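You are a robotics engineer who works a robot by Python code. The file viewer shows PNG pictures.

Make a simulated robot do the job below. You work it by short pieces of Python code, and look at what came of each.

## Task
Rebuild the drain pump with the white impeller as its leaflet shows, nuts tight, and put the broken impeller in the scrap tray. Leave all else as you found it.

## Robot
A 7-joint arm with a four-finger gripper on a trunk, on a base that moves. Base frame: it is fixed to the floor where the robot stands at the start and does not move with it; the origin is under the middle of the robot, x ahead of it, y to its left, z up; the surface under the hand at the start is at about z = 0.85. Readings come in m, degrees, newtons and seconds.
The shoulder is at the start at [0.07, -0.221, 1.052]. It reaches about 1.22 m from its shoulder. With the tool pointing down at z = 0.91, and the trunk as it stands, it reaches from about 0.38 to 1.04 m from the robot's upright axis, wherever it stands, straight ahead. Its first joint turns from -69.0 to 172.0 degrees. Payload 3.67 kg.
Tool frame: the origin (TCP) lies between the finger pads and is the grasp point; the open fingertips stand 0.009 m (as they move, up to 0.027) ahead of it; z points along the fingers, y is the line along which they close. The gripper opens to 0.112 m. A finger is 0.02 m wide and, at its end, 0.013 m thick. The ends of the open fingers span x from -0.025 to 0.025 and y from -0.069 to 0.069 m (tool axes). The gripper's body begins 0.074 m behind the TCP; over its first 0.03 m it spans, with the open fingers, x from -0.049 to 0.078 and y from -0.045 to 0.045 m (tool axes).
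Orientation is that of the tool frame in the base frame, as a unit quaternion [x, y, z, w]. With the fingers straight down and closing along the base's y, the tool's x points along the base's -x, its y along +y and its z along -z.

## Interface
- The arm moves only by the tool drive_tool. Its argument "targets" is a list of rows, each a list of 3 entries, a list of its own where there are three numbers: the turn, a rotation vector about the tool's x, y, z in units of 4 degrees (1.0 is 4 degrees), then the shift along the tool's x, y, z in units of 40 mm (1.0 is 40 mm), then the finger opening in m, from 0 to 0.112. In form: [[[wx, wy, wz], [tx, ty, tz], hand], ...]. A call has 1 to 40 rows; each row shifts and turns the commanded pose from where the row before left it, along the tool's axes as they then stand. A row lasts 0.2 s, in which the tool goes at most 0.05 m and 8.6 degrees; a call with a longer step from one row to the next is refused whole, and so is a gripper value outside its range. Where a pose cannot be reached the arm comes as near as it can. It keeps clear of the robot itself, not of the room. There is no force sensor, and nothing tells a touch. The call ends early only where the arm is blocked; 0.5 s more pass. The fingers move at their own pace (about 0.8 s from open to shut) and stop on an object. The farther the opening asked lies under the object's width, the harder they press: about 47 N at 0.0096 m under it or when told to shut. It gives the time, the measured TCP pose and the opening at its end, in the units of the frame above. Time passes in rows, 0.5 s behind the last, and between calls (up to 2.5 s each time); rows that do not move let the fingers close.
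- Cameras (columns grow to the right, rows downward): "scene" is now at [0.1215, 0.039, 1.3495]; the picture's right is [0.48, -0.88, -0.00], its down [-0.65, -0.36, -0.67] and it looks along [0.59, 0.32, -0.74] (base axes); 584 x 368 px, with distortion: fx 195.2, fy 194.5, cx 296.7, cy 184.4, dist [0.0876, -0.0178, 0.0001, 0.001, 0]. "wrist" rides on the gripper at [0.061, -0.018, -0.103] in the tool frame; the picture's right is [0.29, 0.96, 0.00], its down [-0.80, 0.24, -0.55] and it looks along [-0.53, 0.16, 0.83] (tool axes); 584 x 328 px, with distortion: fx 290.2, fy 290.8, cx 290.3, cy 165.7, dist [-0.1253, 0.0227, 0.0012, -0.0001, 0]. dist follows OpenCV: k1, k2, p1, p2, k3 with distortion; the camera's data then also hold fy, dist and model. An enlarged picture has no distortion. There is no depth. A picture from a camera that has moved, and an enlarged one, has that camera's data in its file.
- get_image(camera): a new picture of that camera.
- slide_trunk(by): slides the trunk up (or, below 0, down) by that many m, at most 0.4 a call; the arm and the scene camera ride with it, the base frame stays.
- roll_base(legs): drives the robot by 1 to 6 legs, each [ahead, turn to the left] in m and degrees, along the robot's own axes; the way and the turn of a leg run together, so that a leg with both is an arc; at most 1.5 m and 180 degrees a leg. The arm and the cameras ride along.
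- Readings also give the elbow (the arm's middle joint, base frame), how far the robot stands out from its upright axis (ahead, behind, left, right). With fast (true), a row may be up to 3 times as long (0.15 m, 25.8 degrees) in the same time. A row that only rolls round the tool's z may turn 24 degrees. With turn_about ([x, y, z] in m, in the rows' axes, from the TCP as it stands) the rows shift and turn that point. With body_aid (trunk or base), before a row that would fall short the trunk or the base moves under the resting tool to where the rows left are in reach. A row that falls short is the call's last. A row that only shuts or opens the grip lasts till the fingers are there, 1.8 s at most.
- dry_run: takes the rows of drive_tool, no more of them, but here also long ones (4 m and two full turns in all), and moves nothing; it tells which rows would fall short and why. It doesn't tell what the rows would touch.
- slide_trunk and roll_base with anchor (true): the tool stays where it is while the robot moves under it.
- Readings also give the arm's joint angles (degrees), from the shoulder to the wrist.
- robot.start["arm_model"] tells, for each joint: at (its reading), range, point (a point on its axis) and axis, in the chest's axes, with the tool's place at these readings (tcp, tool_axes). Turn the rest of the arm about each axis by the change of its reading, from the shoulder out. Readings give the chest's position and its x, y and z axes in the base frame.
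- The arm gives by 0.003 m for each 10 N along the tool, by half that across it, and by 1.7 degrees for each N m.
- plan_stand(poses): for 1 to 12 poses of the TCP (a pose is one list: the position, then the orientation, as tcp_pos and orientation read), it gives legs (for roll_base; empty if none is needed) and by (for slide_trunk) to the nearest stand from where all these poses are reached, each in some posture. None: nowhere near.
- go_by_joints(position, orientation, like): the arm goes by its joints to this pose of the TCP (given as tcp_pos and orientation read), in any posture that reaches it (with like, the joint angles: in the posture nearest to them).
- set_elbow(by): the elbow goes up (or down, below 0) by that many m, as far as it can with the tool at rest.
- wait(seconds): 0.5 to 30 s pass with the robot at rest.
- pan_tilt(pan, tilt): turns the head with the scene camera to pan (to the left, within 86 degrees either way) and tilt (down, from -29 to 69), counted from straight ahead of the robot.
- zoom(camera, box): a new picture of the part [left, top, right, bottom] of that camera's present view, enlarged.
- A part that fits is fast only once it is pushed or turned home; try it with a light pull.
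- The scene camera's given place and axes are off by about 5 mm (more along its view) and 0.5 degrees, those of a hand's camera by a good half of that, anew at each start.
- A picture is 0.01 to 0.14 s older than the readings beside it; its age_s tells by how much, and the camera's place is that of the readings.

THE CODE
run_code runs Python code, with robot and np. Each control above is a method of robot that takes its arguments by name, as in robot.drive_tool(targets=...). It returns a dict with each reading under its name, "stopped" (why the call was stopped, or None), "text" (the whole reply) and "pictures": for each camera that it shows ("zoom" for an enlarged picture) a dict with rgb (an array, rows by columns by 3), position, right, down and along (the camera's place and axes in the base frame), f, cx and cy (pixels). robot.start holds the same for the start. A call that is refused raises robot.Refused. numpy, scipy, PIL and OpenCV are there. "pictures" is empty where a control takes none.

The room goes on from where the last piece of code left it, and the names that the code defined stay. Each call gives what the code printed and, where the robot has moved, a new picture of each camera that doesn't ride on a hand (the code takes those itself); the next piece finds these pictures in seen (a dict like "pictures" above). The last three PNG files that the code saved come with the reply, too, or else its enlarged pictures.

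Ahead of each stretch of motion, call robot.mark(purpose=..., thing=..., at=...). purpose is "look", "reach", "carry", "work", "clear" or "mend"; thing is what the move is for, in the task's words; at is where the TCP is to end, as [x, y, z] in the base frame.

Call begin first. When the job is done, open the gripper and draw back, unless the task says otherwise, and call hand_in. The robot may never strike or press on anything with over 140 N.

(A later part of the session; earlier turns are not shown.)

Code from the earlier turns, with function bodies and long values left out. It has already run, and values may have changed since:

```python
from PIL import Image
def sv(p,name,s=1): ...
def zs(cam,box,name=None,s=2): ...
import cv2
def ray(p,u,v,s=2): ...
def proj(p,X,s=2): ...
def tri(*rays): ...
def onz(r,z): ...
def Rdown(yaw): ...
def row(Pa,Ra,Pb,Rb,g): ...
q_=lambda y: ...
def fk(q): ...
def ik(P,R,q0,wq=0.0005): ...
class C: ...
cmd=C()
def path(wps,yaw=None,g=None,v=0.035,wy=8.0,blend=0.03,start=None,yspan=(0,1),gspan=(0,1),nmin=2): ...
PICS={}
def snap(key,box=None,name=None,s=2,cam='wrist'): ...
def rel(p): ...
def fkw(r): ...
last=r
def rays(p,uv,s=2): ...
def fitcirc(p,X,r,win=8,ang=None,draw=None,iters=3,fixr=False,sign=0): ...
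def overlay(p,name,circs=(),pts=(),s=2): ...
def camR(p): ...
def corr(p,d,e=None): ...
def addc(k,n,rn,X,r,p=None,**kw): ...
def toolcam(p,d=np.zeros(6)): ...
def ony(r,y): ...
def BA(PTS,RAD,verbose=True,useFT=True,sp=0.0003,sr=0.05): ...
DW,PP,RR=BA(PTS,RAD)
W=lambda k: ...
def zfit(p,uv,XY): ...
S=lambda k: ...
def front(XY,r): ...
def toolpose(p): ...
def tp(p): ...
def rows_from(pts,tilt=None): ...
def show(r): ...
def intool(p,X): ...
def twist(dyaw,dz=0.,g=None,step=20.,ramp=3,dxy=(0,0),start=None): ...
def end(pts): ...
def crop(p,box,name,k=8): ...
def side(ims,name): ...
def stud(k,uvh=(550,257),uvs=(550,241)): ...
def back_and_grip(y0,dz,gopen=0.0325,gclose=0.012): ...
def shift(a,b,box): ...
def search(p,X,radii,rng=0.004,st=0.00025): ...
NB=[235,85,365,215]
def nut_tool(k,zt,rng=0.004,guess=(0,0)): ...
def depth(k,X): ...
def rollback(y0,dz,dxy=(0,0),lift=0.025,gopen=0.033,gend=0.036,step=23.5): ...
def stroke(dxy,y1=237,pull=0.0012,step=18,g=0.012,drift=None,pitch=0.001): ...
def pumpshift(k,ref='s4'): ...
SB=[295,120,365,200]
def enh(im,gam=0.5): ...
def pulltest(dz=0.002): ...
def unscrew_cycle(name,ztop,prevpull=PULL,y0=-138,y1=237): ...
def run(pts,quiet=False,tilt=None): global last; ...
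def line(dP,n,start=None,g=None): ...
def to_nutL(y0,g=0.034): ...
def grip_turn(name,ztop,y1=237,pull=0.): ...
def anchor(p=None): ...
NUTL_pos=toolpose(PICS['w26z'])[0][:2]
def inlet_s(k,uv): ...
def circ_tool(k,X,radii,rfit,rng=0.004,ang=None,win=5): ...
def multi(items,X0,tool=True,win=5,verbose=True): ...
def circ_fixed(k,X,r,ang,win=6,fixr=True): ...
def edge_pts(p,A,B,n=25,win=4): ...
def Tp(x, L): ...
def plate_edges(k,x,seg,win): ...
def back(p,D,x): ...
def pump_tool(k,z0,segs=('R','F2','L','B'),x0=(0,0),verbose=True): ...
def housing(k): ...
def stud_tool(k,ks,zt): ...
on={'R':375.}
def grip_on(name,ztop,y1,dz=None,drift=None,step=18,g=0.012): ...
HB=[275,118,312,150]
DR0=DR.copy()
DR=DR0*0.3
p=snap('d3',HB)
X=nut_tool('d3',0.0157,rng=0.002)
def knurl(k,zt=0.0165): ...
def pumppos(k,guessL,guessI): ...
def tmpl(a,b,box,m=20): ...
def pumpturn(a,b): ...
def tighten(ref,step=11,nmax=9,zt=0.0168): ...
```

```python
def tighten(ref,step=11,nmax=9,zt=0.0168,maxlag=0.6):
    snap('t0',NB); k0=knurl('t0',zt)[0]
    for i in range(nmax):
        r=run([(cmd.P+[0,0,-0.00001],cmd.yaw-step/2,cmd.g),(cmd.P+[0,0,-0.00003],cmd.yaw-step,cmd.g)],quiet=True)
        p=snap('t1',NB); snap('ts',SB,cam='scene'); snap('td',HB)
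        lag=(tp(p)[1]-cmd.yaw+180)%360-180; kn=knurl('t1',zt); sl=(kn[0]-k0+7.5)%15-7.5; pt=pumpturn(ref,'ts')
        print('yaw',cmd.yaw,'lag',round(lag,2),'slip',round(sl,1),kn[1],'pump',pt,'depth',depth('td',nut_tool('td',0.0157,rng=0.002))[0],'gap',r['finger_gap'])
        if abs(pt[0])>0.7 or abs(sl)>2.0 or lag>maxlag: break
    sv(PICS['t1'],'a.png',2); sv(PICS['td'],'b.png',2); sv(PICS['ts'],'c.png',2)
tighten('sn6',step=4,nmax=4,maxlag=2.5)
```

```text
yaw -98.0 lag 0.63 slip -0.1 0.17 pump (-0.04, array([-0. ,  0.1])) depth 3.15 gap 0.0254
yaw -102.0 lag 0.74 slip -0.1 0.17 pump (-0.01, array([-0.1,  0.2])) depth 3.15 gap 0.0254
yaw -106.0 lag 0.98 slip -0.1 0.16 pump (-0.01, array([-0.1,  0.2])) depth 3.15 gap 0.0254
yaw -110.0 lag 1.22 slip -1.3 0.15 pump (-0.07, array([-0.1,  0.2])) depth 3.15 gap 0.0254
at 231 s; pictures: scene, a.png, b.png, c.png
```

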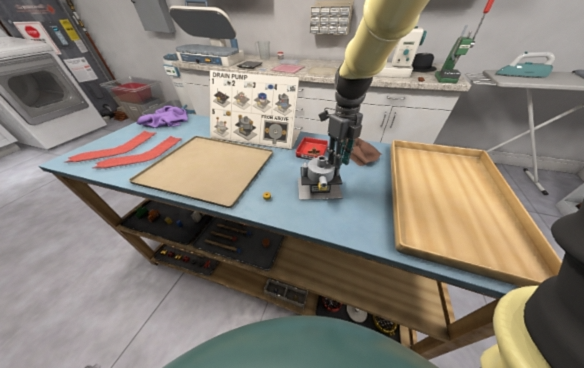

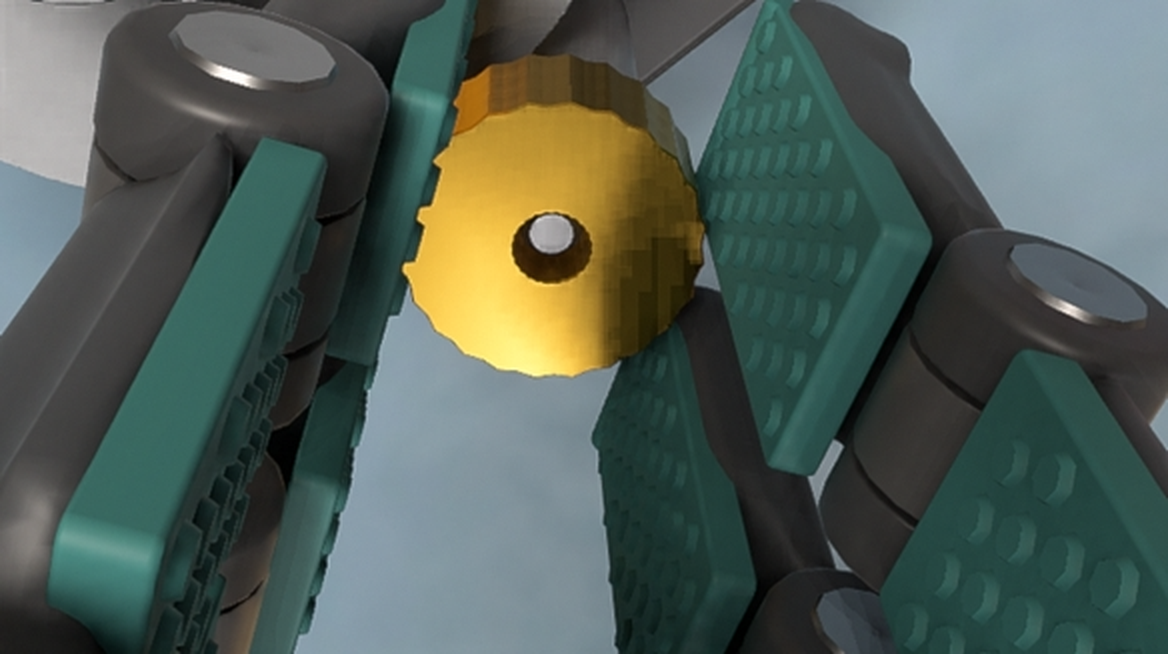

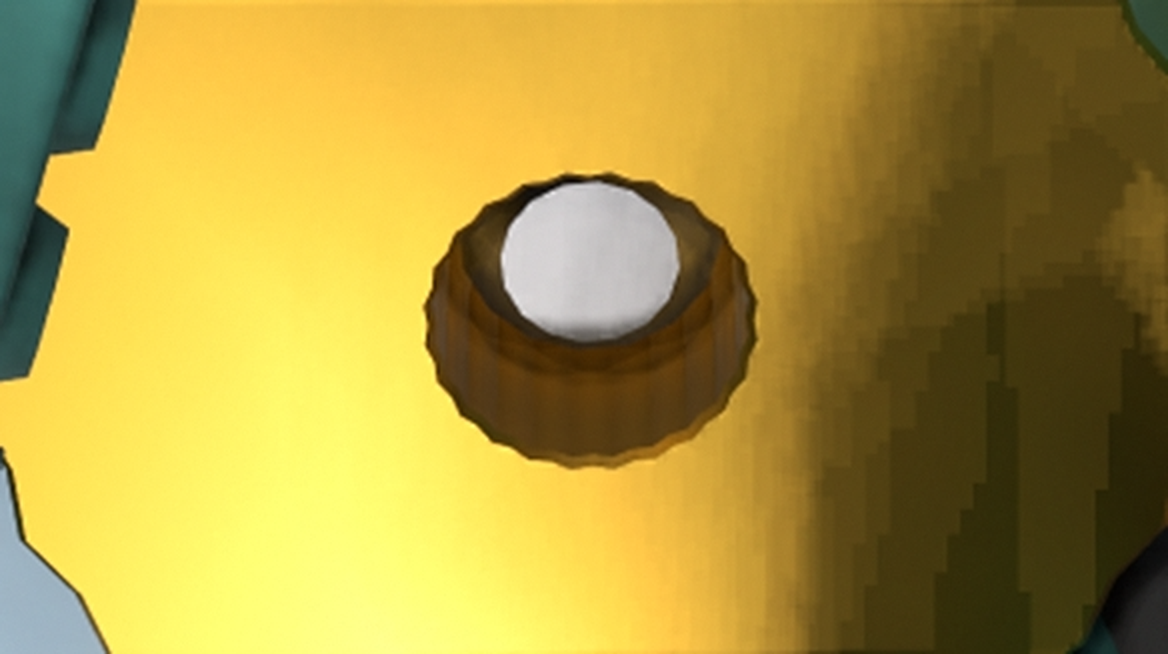

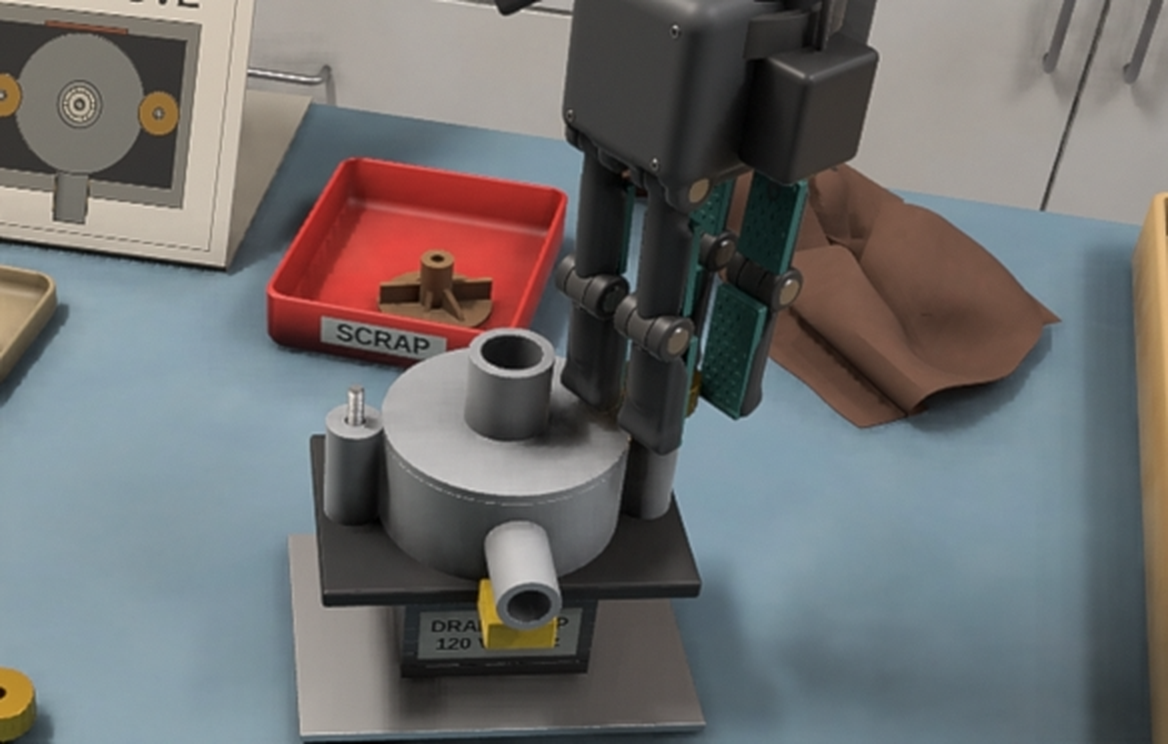

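```python
tighten('sn6',step=4,nmax=2,maxlag=2.0)
side([crop(PICS['g1'],(245,98,305,158),None,9),crop(PICS['t1'],(246,93,306,153),None,9)],'b.png')
for k in ('g1','t1'): X=nut_tool(k,0.0157 if k=='g1' else 0.017); print(k,depth(k,X), stud(k,uvh=(551,256) if k=='g1' else (552,247),uvs=(550,241) if k=='g1' else (551,233))[3:5])
```

```text
yaw -114.0 lag 0.49 slip -5.0 0.13 pump (-0.11, array([0.1, 0.2])) depth 3.1 gap 0.025
g1 (np.float64(2.8), np.float64(110.7)) ('depth mm', np.float64(2.9))
t1 (np.float64(2.7), np.float64(93.2)) ('depth mm', np.float64(2.79))
at 232 s; pictures: scene, a.png, c.png, b.png
```

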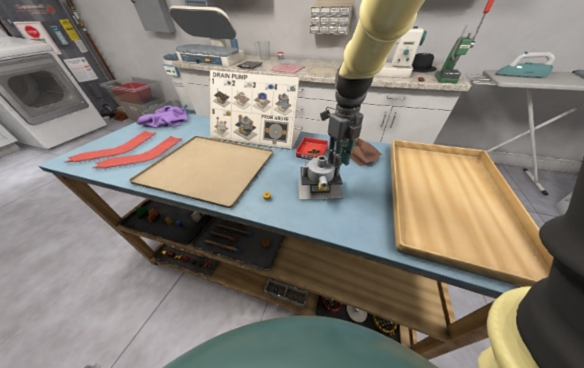

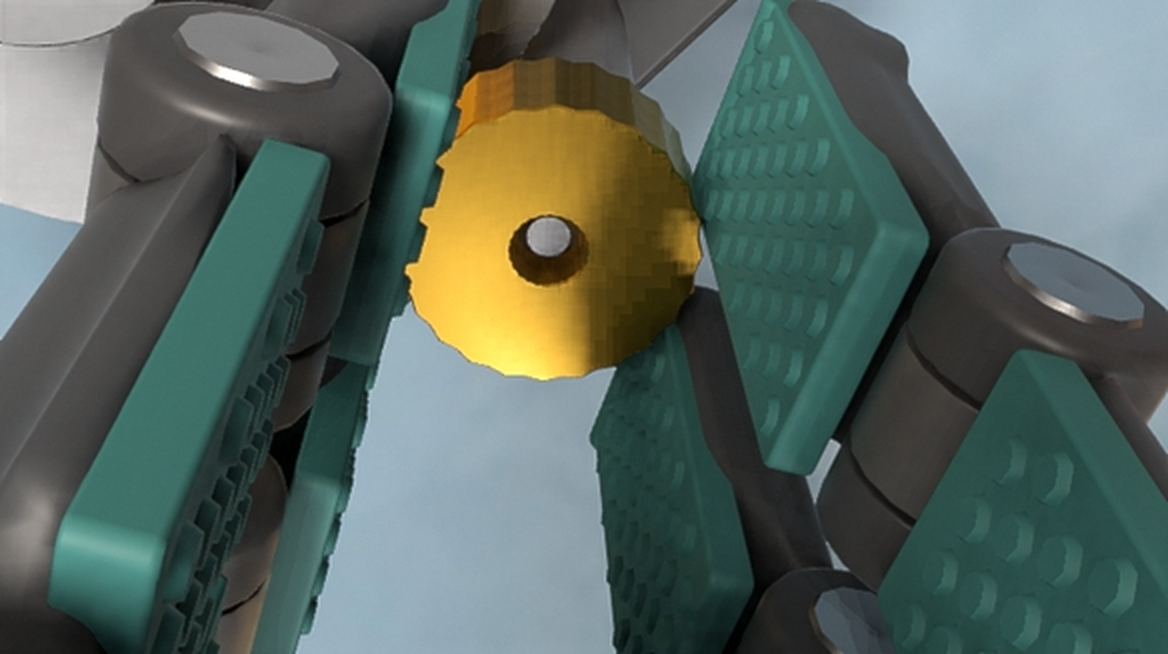

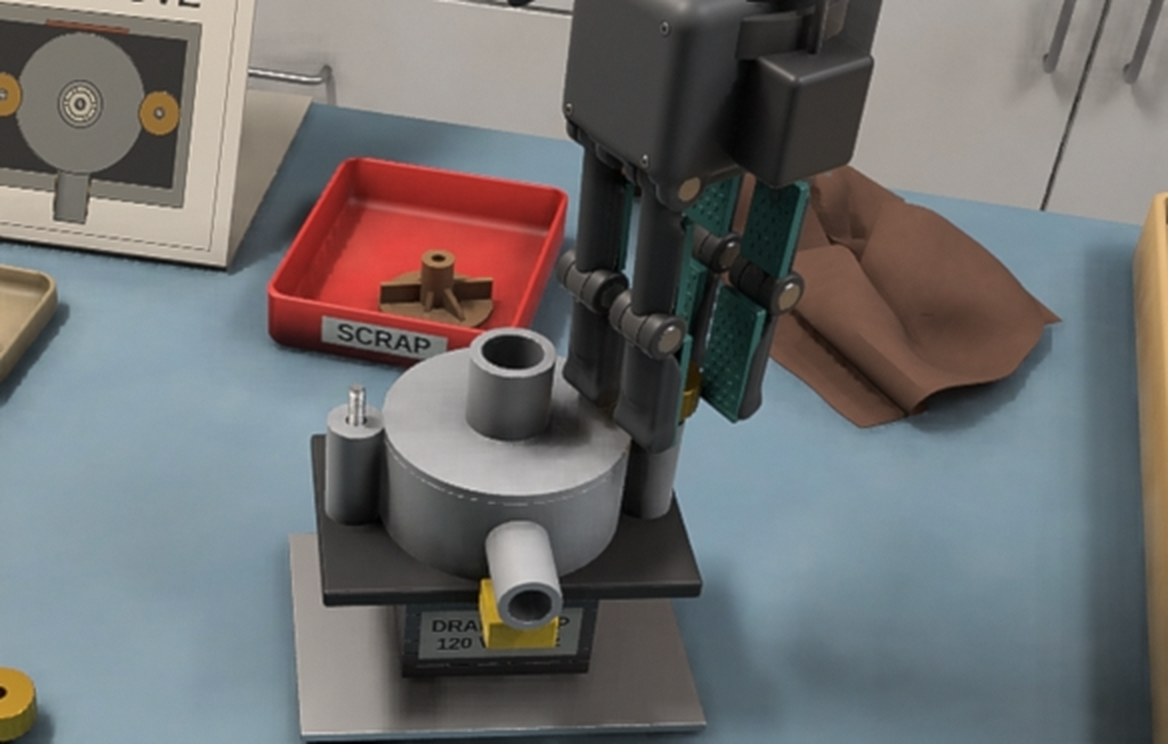

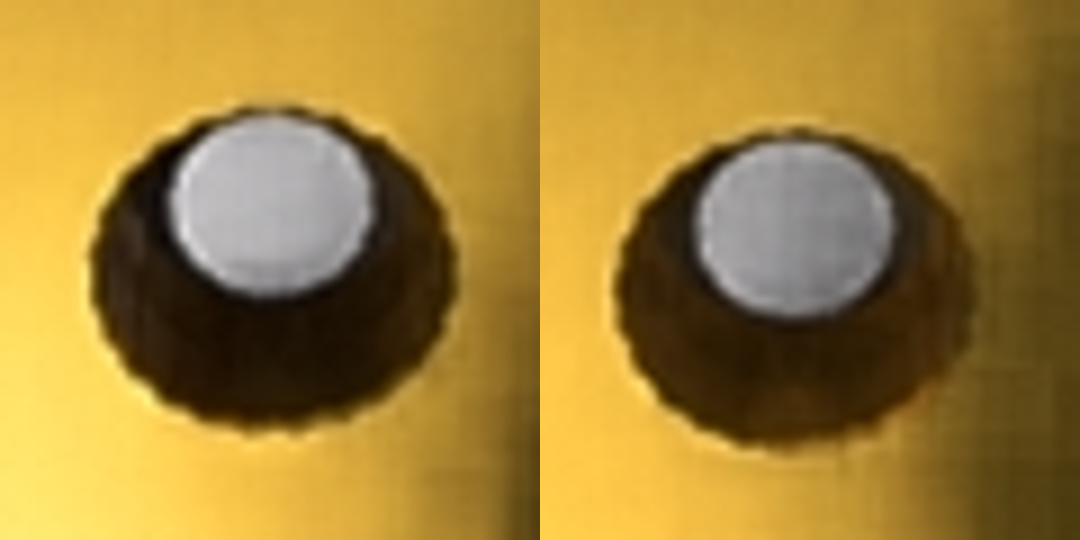

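```python
anchor(PICS['t1'])
p=S('sl3'); X=search(p,[*NUTL_pos,0.8655],[0.01375],0.004); print(fitcirc(p,X,0.01375,win=6,fixr=True)[0],NUTL_pos)
robot.mark(purpose='reach',thing='left nut',at=[0.426,0.454,0.881])
P=cmd.P.copy(); T=np.array([0.4257,0.4538])
pts=[(P,cmd.yaw,0.0325),(P+[0,0,0.008],cmd.yaw,0.0325)]
pts+=path([[P[0],P[1],1.04],[0.46,0.425,1.03],[T[0],T[1],0.97],[T[0],T[1],0.8815]],yaw=90,g=0.042,v=0.028,wy=17,blend=[0.018,0.05,0.04],start=end(pts),yspan=(0.07,0.87),gspan=(0.15,0.6))
for Q,y,_ in pts: print(Q.round(3),round(y),round(Q[2]-0.027,3),round(np.hypot(Q[0]-0.543,Q[1]-0.375),3))
print(len(pts),robot.dry_run(targets=rows_from(pts))['text'])
run(pts)
p=snap('m0',None,'a.png');print(tp(p)); snap('m0z',NB,'b.png')
zt=(tp(p)[0][2]+last['tcp_pos'][2])/2-0.8655; X=nut_tool('m0z',zt); print(X*1000); Xn=multi([('m0z',0.01375,0,None),('m0z',0.00365,0,None)],X)
snap('sm0',SB,'c.png',cam='scene');
```

```text
anchor shift mm [-0.1  3.   2.9]
[0.4252 0.4527 0.8655] [0.426  0.4535]
[0.609 0.291 0.991] -114 0.964 0.107
[0.609 0.291 0.999] -114 0.972 0.107
[0.609 0.291 1.005] -114 0.978 0.107
[0.609 0.291 1.019] -114 0.992 0.107
[0.603 0.297 1.038] -104 1.011 0.098
[0.584 0.314 1.038] -88 1.011 0.073
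[0.565 0.331 1.037] -71 1.01 0.049
[0.546 0.348 1.036] -54 1.009 0.027
[0.527 0.365 1.034] -38 1.007 0.019
[0.508 0.382 1.033] -21 1.006 0.036
[0.489 0.399 1.032] -4 1.005 0.059
[0.47  0.416 1.027] 12 1.0 0.083
[0.454 0.43  1.015] 29 0.988 0.105
[0.441 0.441 0.996] 46 0.969 0.122
[0.432 0.449 0.974] 62 0.947 0.134
[0.427 0.453 0.949] 79 0.922 0.14
[0.426 0.454 0.924] 90 0.897 0.141
[0.426 0.454 0.901] 90 0.874 0.141
[0.426 0.454 0.887] 90 0.86 0.141
[0.426 0.454 0.882] 90 0.854 0.141
20 every row is in reach
t 236.2 stop None tcp [0.4264 0.4537 0.8816] err mm [ 0.7 -0.1  0.1] yaw 90.0 yawerr 0.24 tilt [-0.32 -0.  ] gap 0.0417 q [134.3, 14.4, 44.9, 114.2, -53.7, -51.0, 23.0] chestz 1.0505
(array([0.4243, 0.4526, 0.8823]), 90.23, array([-0.26, -0.03]))
[-2.3595 -0.0689 16.4268]
  fit mm [-2.74  0.03 17.01] res px [0.33, -0.25]
at 236 s; pictures: scene, a.png, b.png, c.png
```

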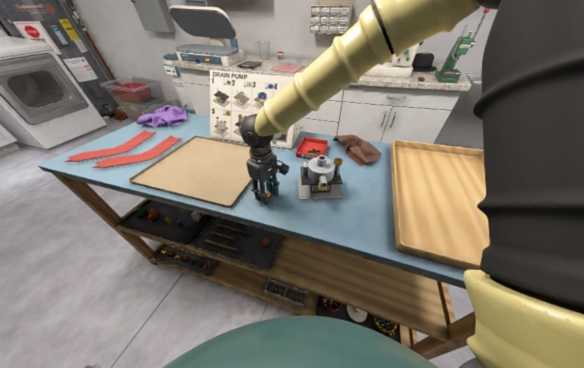

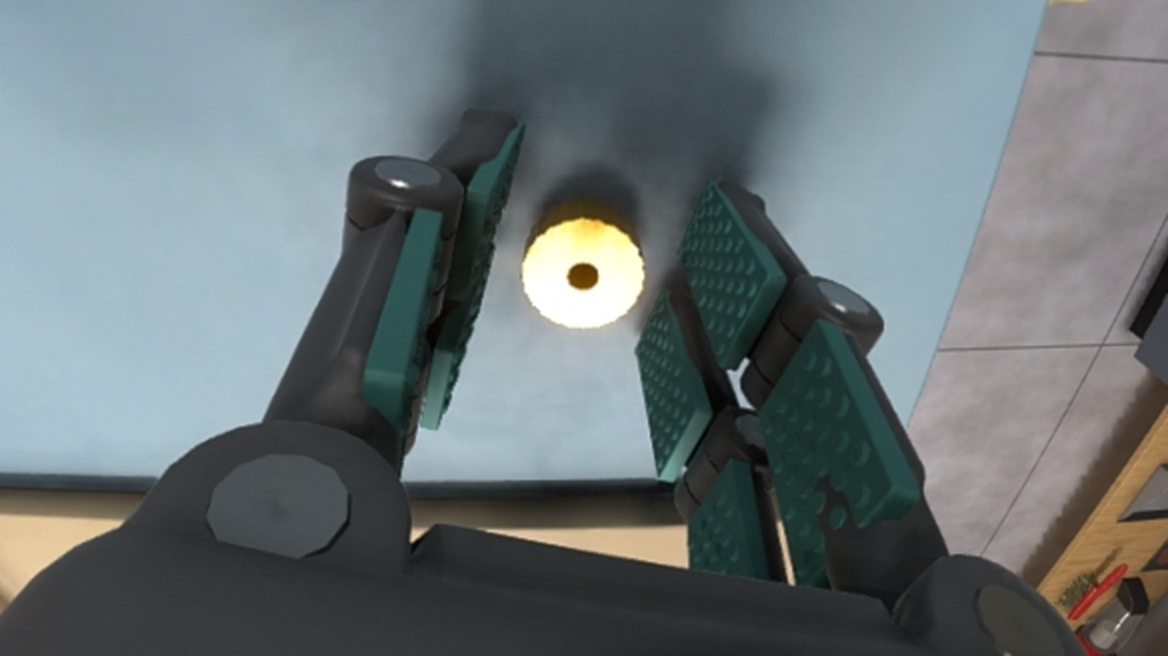

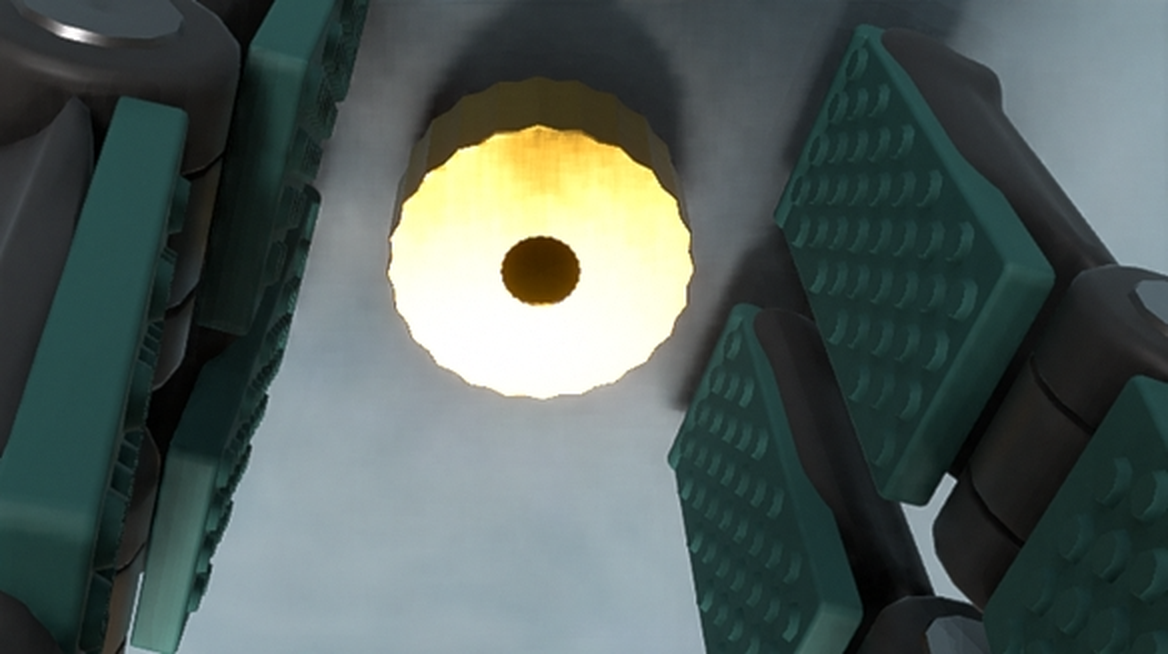

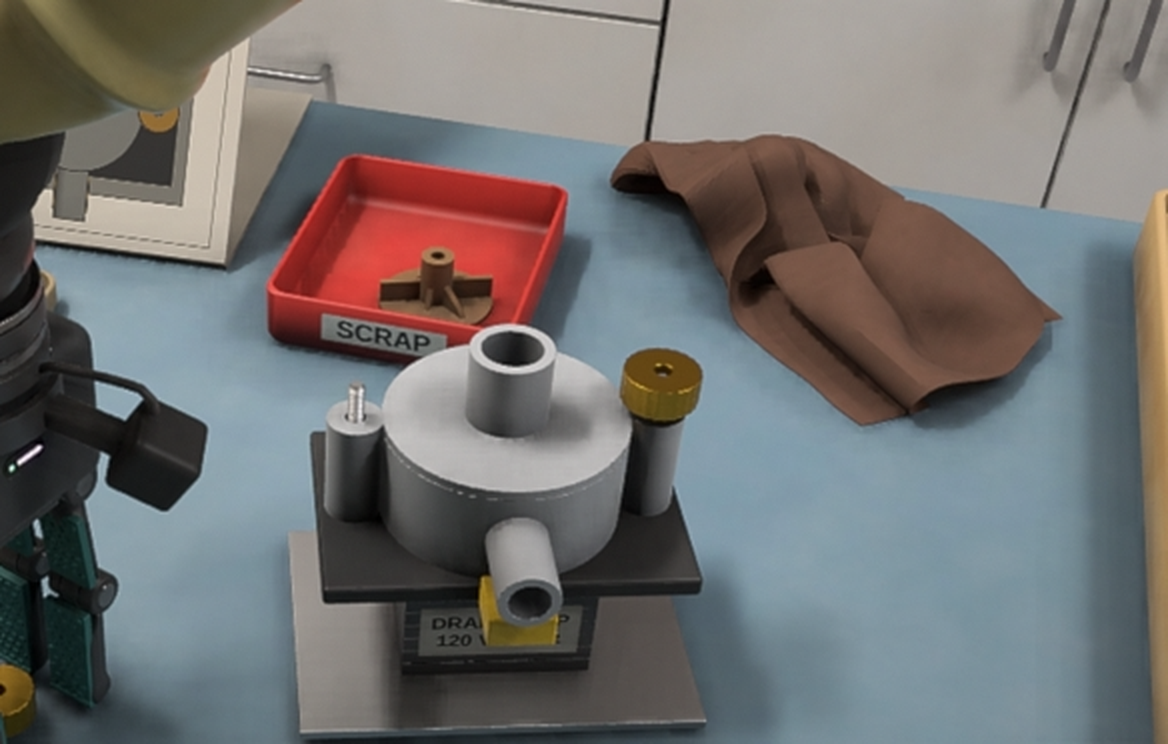

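```python
d=Rdown(cmd.yaw).apply([-0.0025,-0.0001,0]); P=cmd.P+[d[0],d[1],-0.001]
run([(P,cmd.yaw,0.035),(P,cmd.yaw,0.012)])
p=S('sm0'); SL=onz(ray(p,357,387),0.9711); SL=onz(ray(p,*fitcirc(p,SL,0.002,win=4,fixr=True)[4]),0.9711); print(SL)
robot.mark(purpose='carry',thing='left nut (onto its stud)',at=[float(SL[0]),float(SL[1]),0.994])
T=np.array([SL[0]-0.0005,SL[1]+0.0005,1.047])
pts=path([[cmd.P[0],cmd.P[1],1.04],T],yaw=275,v=0.024,wy=17,blend=[0.06],yspan=(0.06,1))
for Q,y,_ in pts: print(Q.round(3),round(y),round(Q[2]-0.033,3))
print(len(pts),robot.dry_run(targets=rows_from(pts))['text'])
run(pts)
p=snap('m1',None,'a.png');print(tp(p)); snap('m1s',[268,65,318,105],'b.png'); snap('m1n',NB)
snap('sm1',SB,'c.png',cam='scene')
zt=(tp(PICS['m1'])[0][2]+last['tcp_pos'][2])/2-0.9711
tip,boss=stud_tool('m1','m1s',zt)
X=nut_tool('m1n',0.0158); print('nut',X*1000); multi([('m1n',0.01375,0,[(-60,60),(130,230)]),('m1n',0.00365,0,None)],X)
print('vertical in tool',toolpose(PICS['m1'])[1].inv().apply([0,0,-1]))
```

```text
t 236.9 stop None tcp [0.4273 0.4551 0.8809] err mm [ 1.5 -1.2  0.4] yaw 90.0 yawerr 0.24 tilt [-0.32 -0.  ] gap 0.0255 q [134.1, 14.2, 44.9, 113.8, -53.6, -51.0, 22.9] chestz 1.0505
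[0.5401 0.3725 0.9711]
[0.426 0.456 0.885] 90 0.852
[0.426 0.456 0.898] 90 0.865
[0.426 0.456 0.918] 105 0.885
[0.426 0.456 0.941] 121 0.908
[0.426 0.456 0.963] 137 0.93
[0.426 0.456 0.986] 153 0.953
[0.429 0.454 1.008] 169 0.975
[0.439 0.446 1.027] 185 0.994
[0.455 0.435 1.039] 201 1.006
[0.473 0.422 1.043] 217 1.01
[0.491 0.408 1.044] 233 1.011
[0.509 0.395 1.045] 249 1.012
[0.526 0.383 1.046] 263 1.013
[0.536 0.376 1.047] 272 1.014
[0.54  0.373 1.047] 275 1.014
15 every row is in reach
t 240.4 stop None tcp [0.5404 0.3732 1.0488] err mm [0.8 0.2 1.8] yaw 275.0 yawerr 0.27 tilt [0.24 0.09] gap 0.0255 q [120.7, 41.8, 77.7, 111.3, -66.0, -90.1, -163.7] chestz 1.051
(array([0.5402, 0.3731, 1.0484]), -84.68, array([0.18, 0.04]))
tip [ 2.22  1.78 77.52] 2.0 boss [ 2.06  1.08 91.62] 10.45
nut [-0.3748  0.3053 15.8   ]
  fit mm [-0.55  0.36 16.07] res px [0.24, -0.15]
vertical in tool [-0.0005 -0.0032  1.    ]
at 240 s; pictures: scene, a.png, b.png, c.png
```

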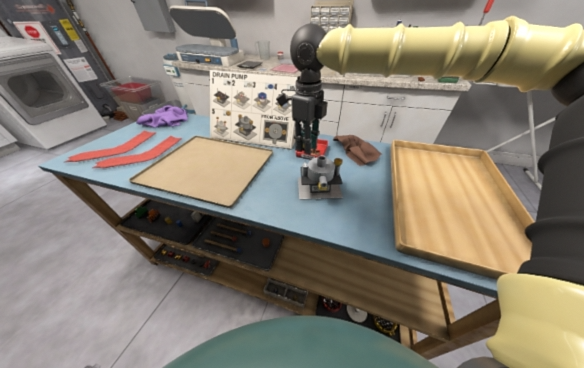

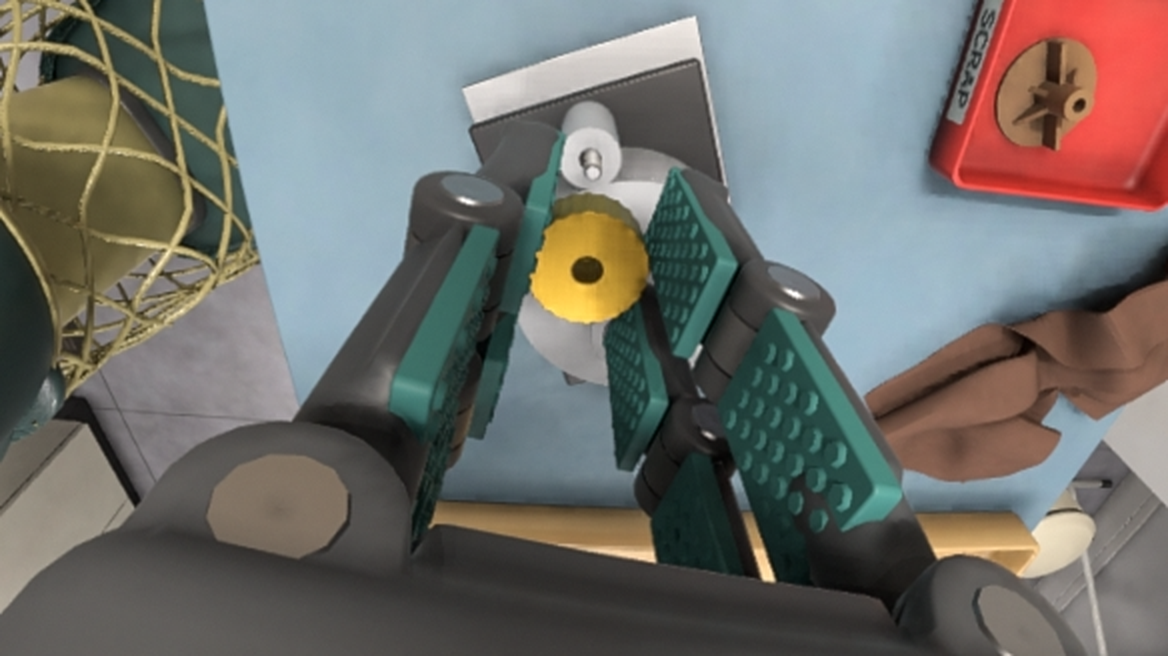

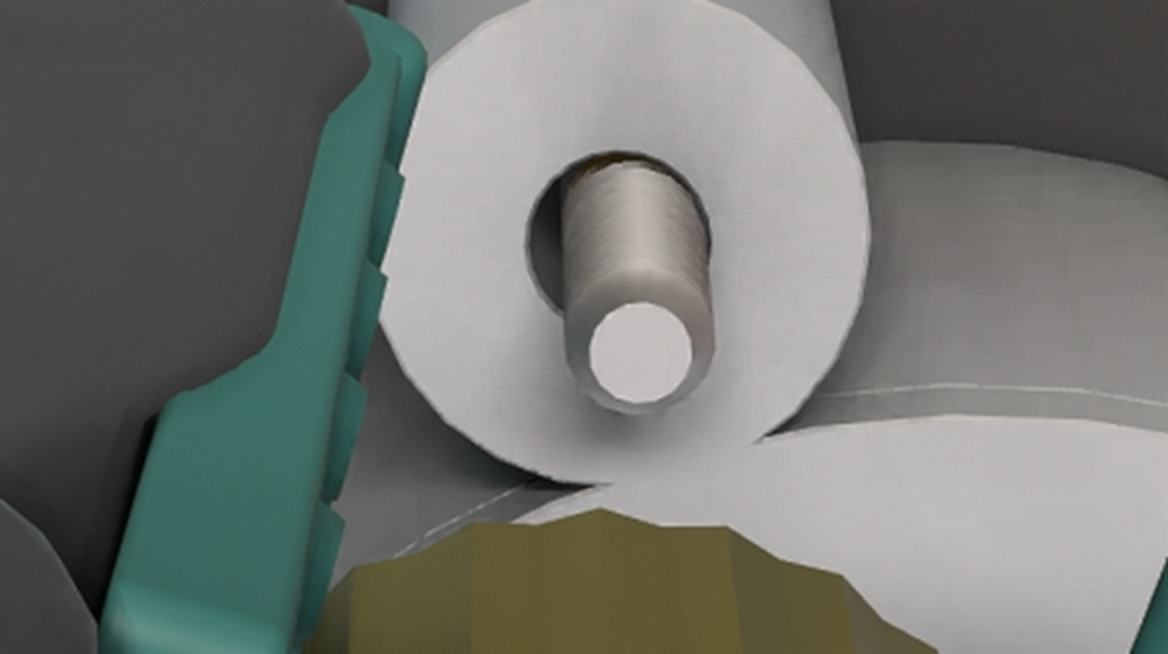

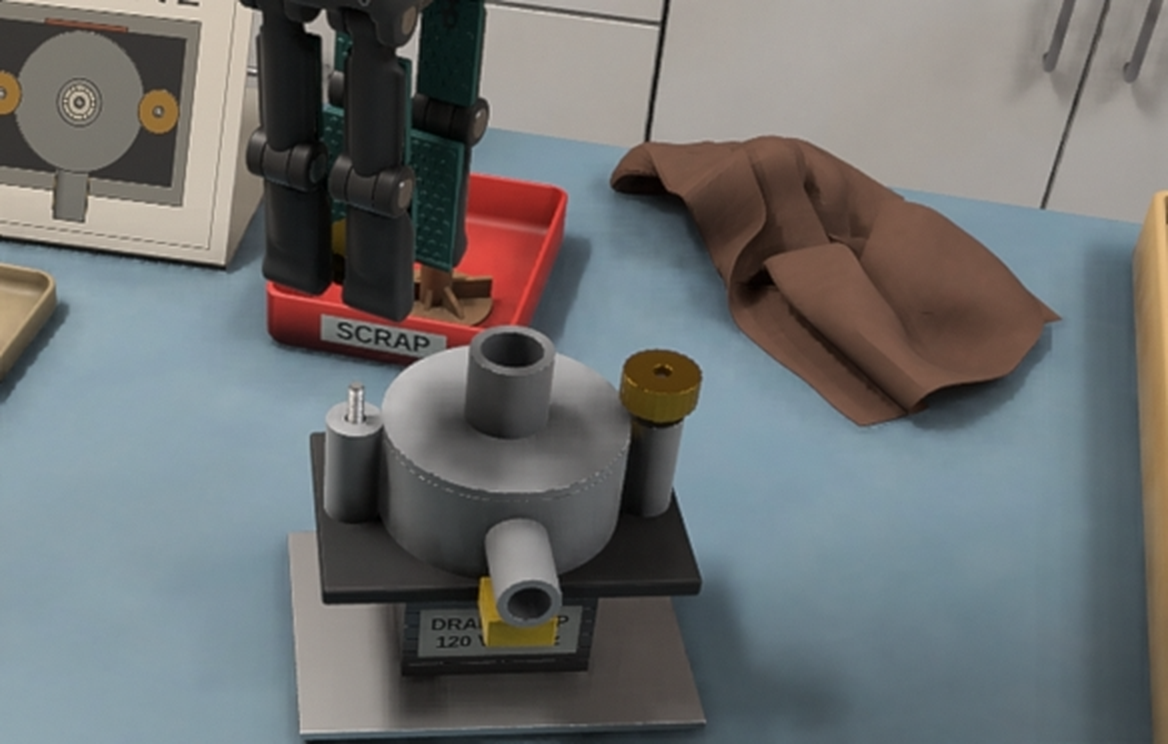

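```python
d=Rdown(cmd.yaw).apply([0.0024,0.0015,0])
run(path([cmd.P+[d[0],d[1],-0.015],cmd.P+[d[0],d[1],-0.040]],v=0.012,blend=0.005))
p=snap('m2',None,'a.png');print(tp(p)); snap('m2s',[268,65,318,115],'b.png')
zt=(tp(p)[0][2]+last['tcp_pos'][2])/2-0.9711
q=toolcam(PICS['m2s'],DW); res=fitcirc(q,[0,-0.0005,zt+0.0141],0.01045,win=30,ang=[(-50,45)],fixr=True); print('boss',res[0]*1000,res[2:4],'-> tip',res[0][:2]*1000+(tip-boss)[:2]*1000)
overlay(q,'c.png',[(res[0],0.01045)])
```

```text
t 242.0 stop None tcp [0.5413 0.3735 1.0098] err mm [ 0.4 -2.   2.8] yaw 275.0 yawerr 0.11 tilt [0.16 0.01] gap 0.0255 q [119.0, 41.9, 75.4, 112.8, -68.5, -87.0, -163.0] chestz 1.051
(array([0.5407, 0.3749, 1.0075]), -84.9, array([0.07, 0.09]))
boss [-0.2683  0.2681 51.6702] (0.63, 32) -> tip [-0.1053  0.9633]
at 242 s; pictures: scene, a.png, b.png, c.png
```

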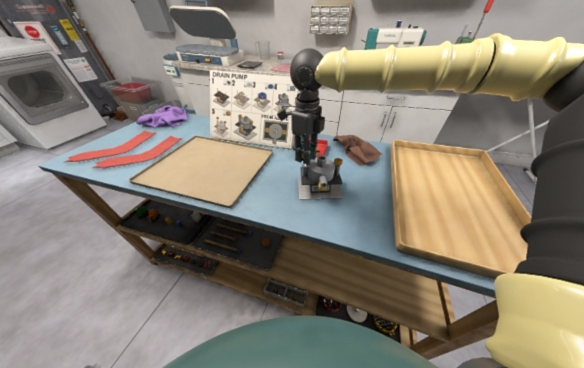

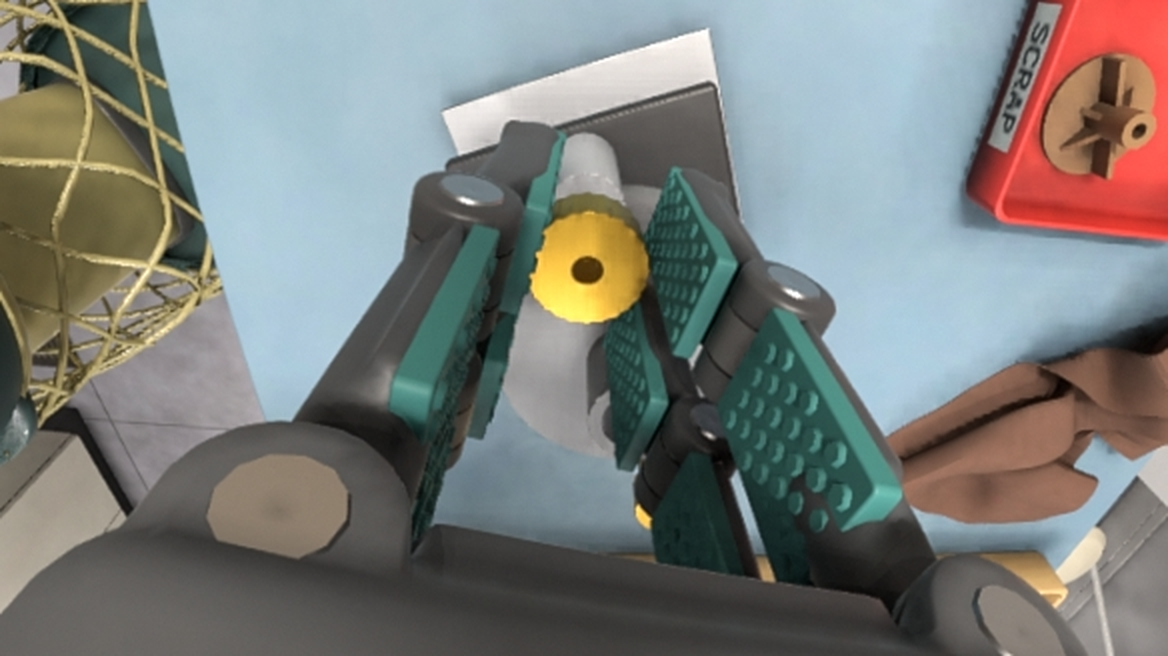

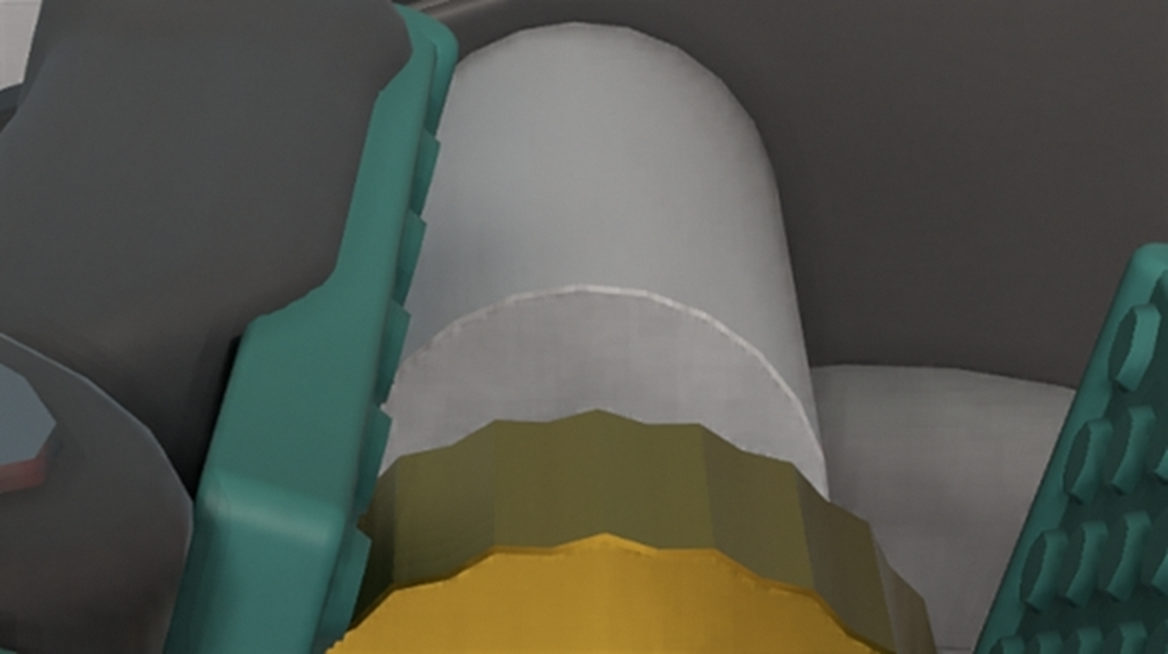

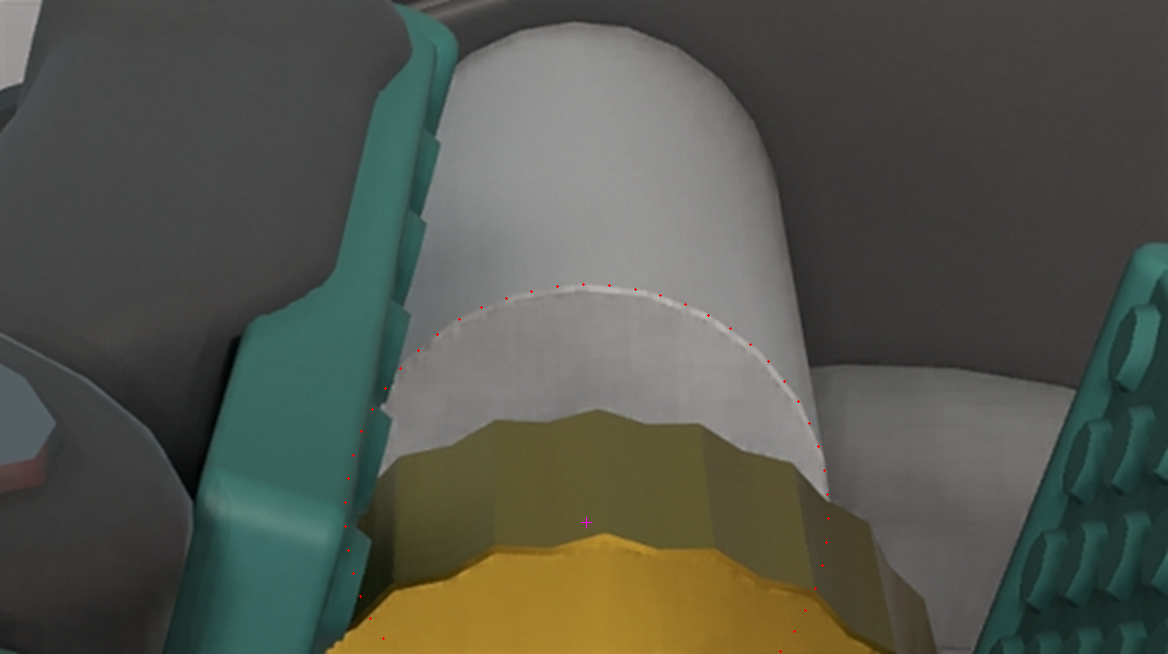

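```python
d=Rdown(cmd.yaw).apply([0.0003,0.0006,0])
pts=[(cmd.P+[d[0],d[1],-0.002],cmd.yaw,cmd.g)]; pts+=line([0,0,-0.012],4,start=end(pts))
run(pts)
p=snap('m3',None,'a.png');print(tp(p)); snap('m3d',HB,'b.png'); X=nut_tool('m3d',0.0157,rng=0.002); print('nut',X*1000,depth('m3d',X))
snap('sm3',SB,'c.png',cam='scene');print(pumpturn('sm1','sm3'))
```

```text
t 243.3 stop None tcp [0.5422 0.3744 0.9945] err mm [ 0.7 -1.5  1.5] yaw 275.0 yawerr 0.11 tilt [0.32 0.18] gap 0.0255 q [117.6, 42.1, 75.4, 113.5, -70.0, -86.3, -162.5] chestz 1.0542
(array([0.5424, 0.3742, 0.9949]), -84.88, array([0.3 , 0.14]))
nut [-0.4964  0.3062 15.7   ] (np.float64(6.8), np.float64(69.8))
(0.06, array([-0.4, -0.2]))
at 243 s; pictures: scene, a.png, b.png, c.png
```

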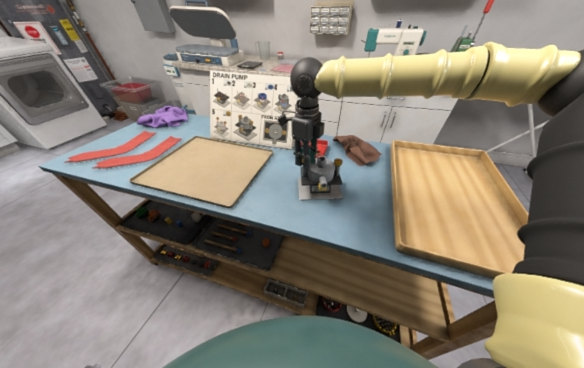

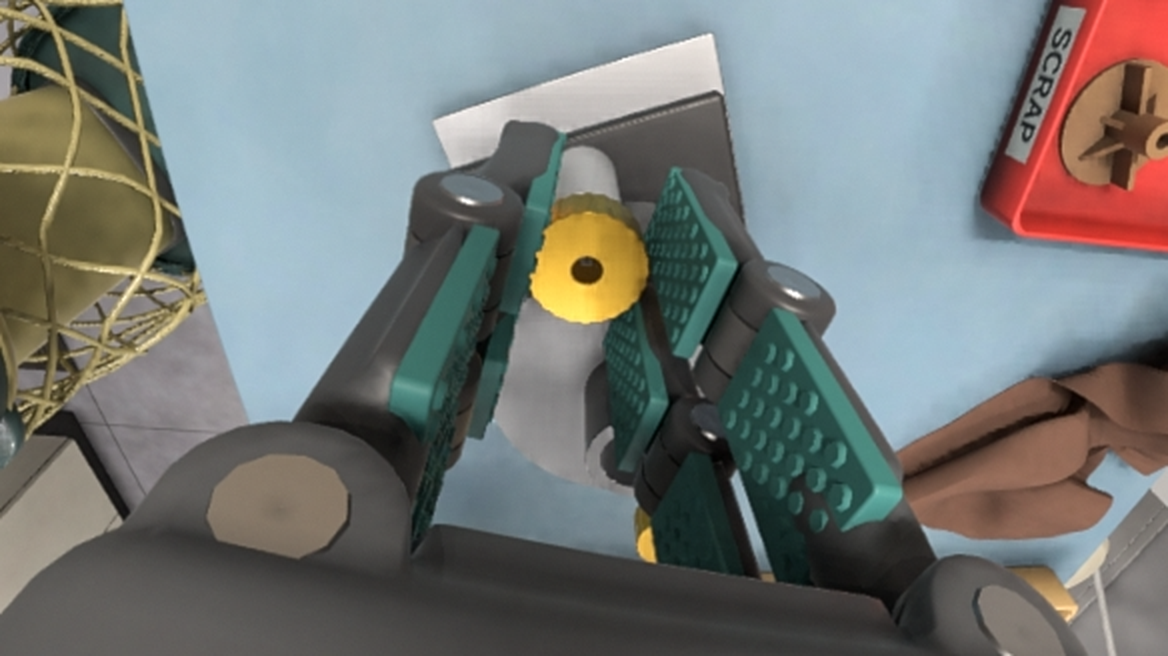

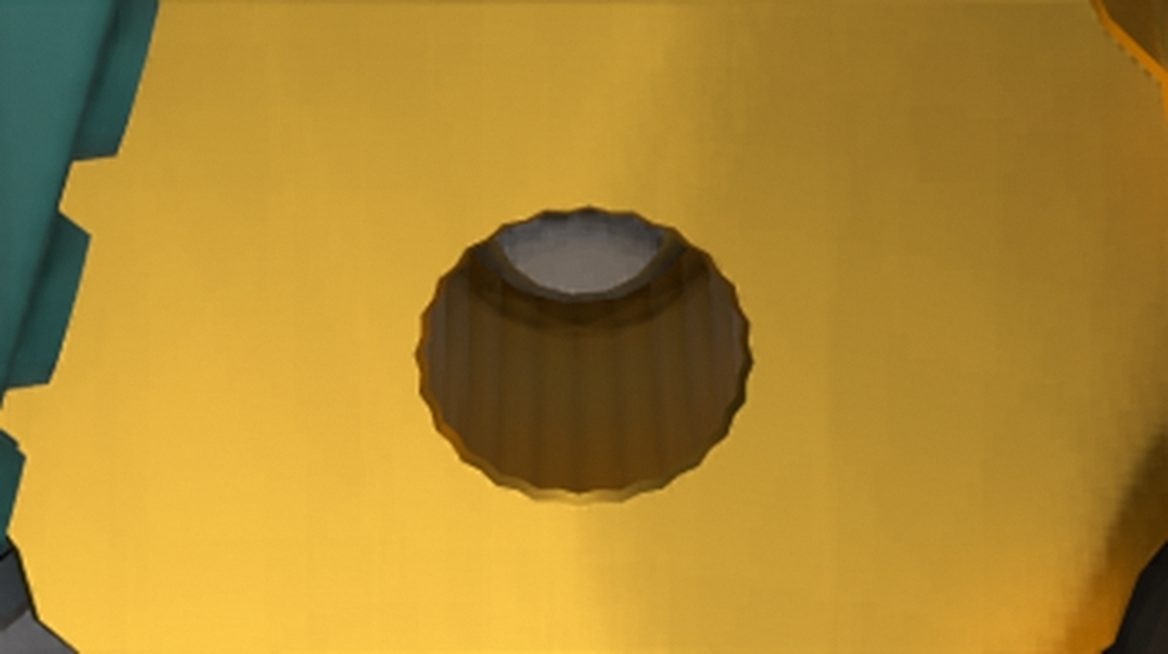

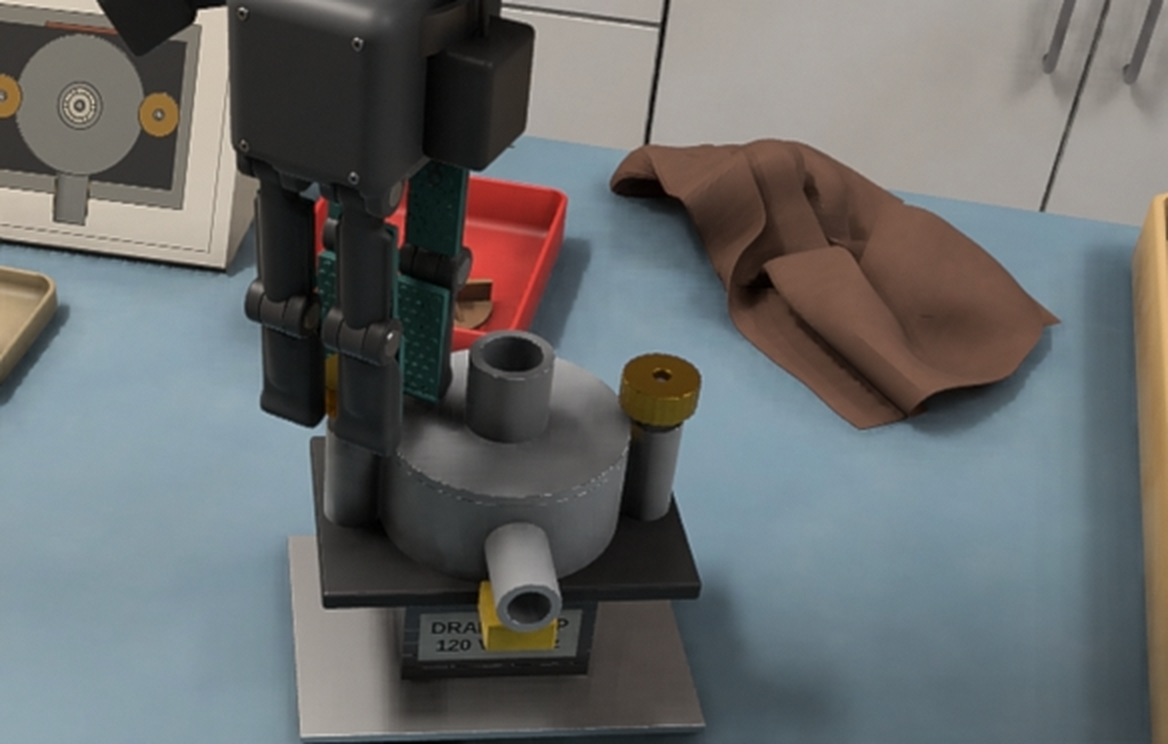

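```python
robot.mark(purpose='work',thing='left nut (screw on and tighten)',at=[0.542,0.374,0.990])
pts=[(cmd.P+[0,0,-0.002],cmd.yaw-3,cmd.g)]
pts+=twist(-118-pts[-1][1],-0.0011,step=18,ramp=3,dxy=-DR0*0.6,start=end(pts))
print(robot.dry_run(targets=rows_from(pts))['text'])
run(pts); on['L']=393.
p=snap('m4',None,'a.png');print(tp(p)); snap('m4d',HB,'b.png'); X=nut_tool('m4d',0.0157,rng=0.002); print('nut',X*1000,depth('m4d',X))
snap('sm4',SB,'c.png',cam='scene');print(pumpturn('sm1','sm4'))
```

```text
every row is in reach
t 248.7 stop None tcp [0.5425 0.3753 0.9932] err mm [0.1 0.6 3.3] yaw -118.0 yawerr 0.26 tilt [-0.08  0.35] gap 0.0251 q [159.3, -3.7, 9.8, 113.5, 0.3, -45.3, 172.7] chestz 1.052
(array([0.5424, 0.373 , 0.9932]), -117.87, array([0.06, 0.31]))
nut [-0.7723  0.2483 15.7   ] (np.float64(5.65), np.float64(45.4))
(0.18, array([ 0.3, -0.1]))
at 249 s; pictures: scene, a.png, b.png, c.png
```

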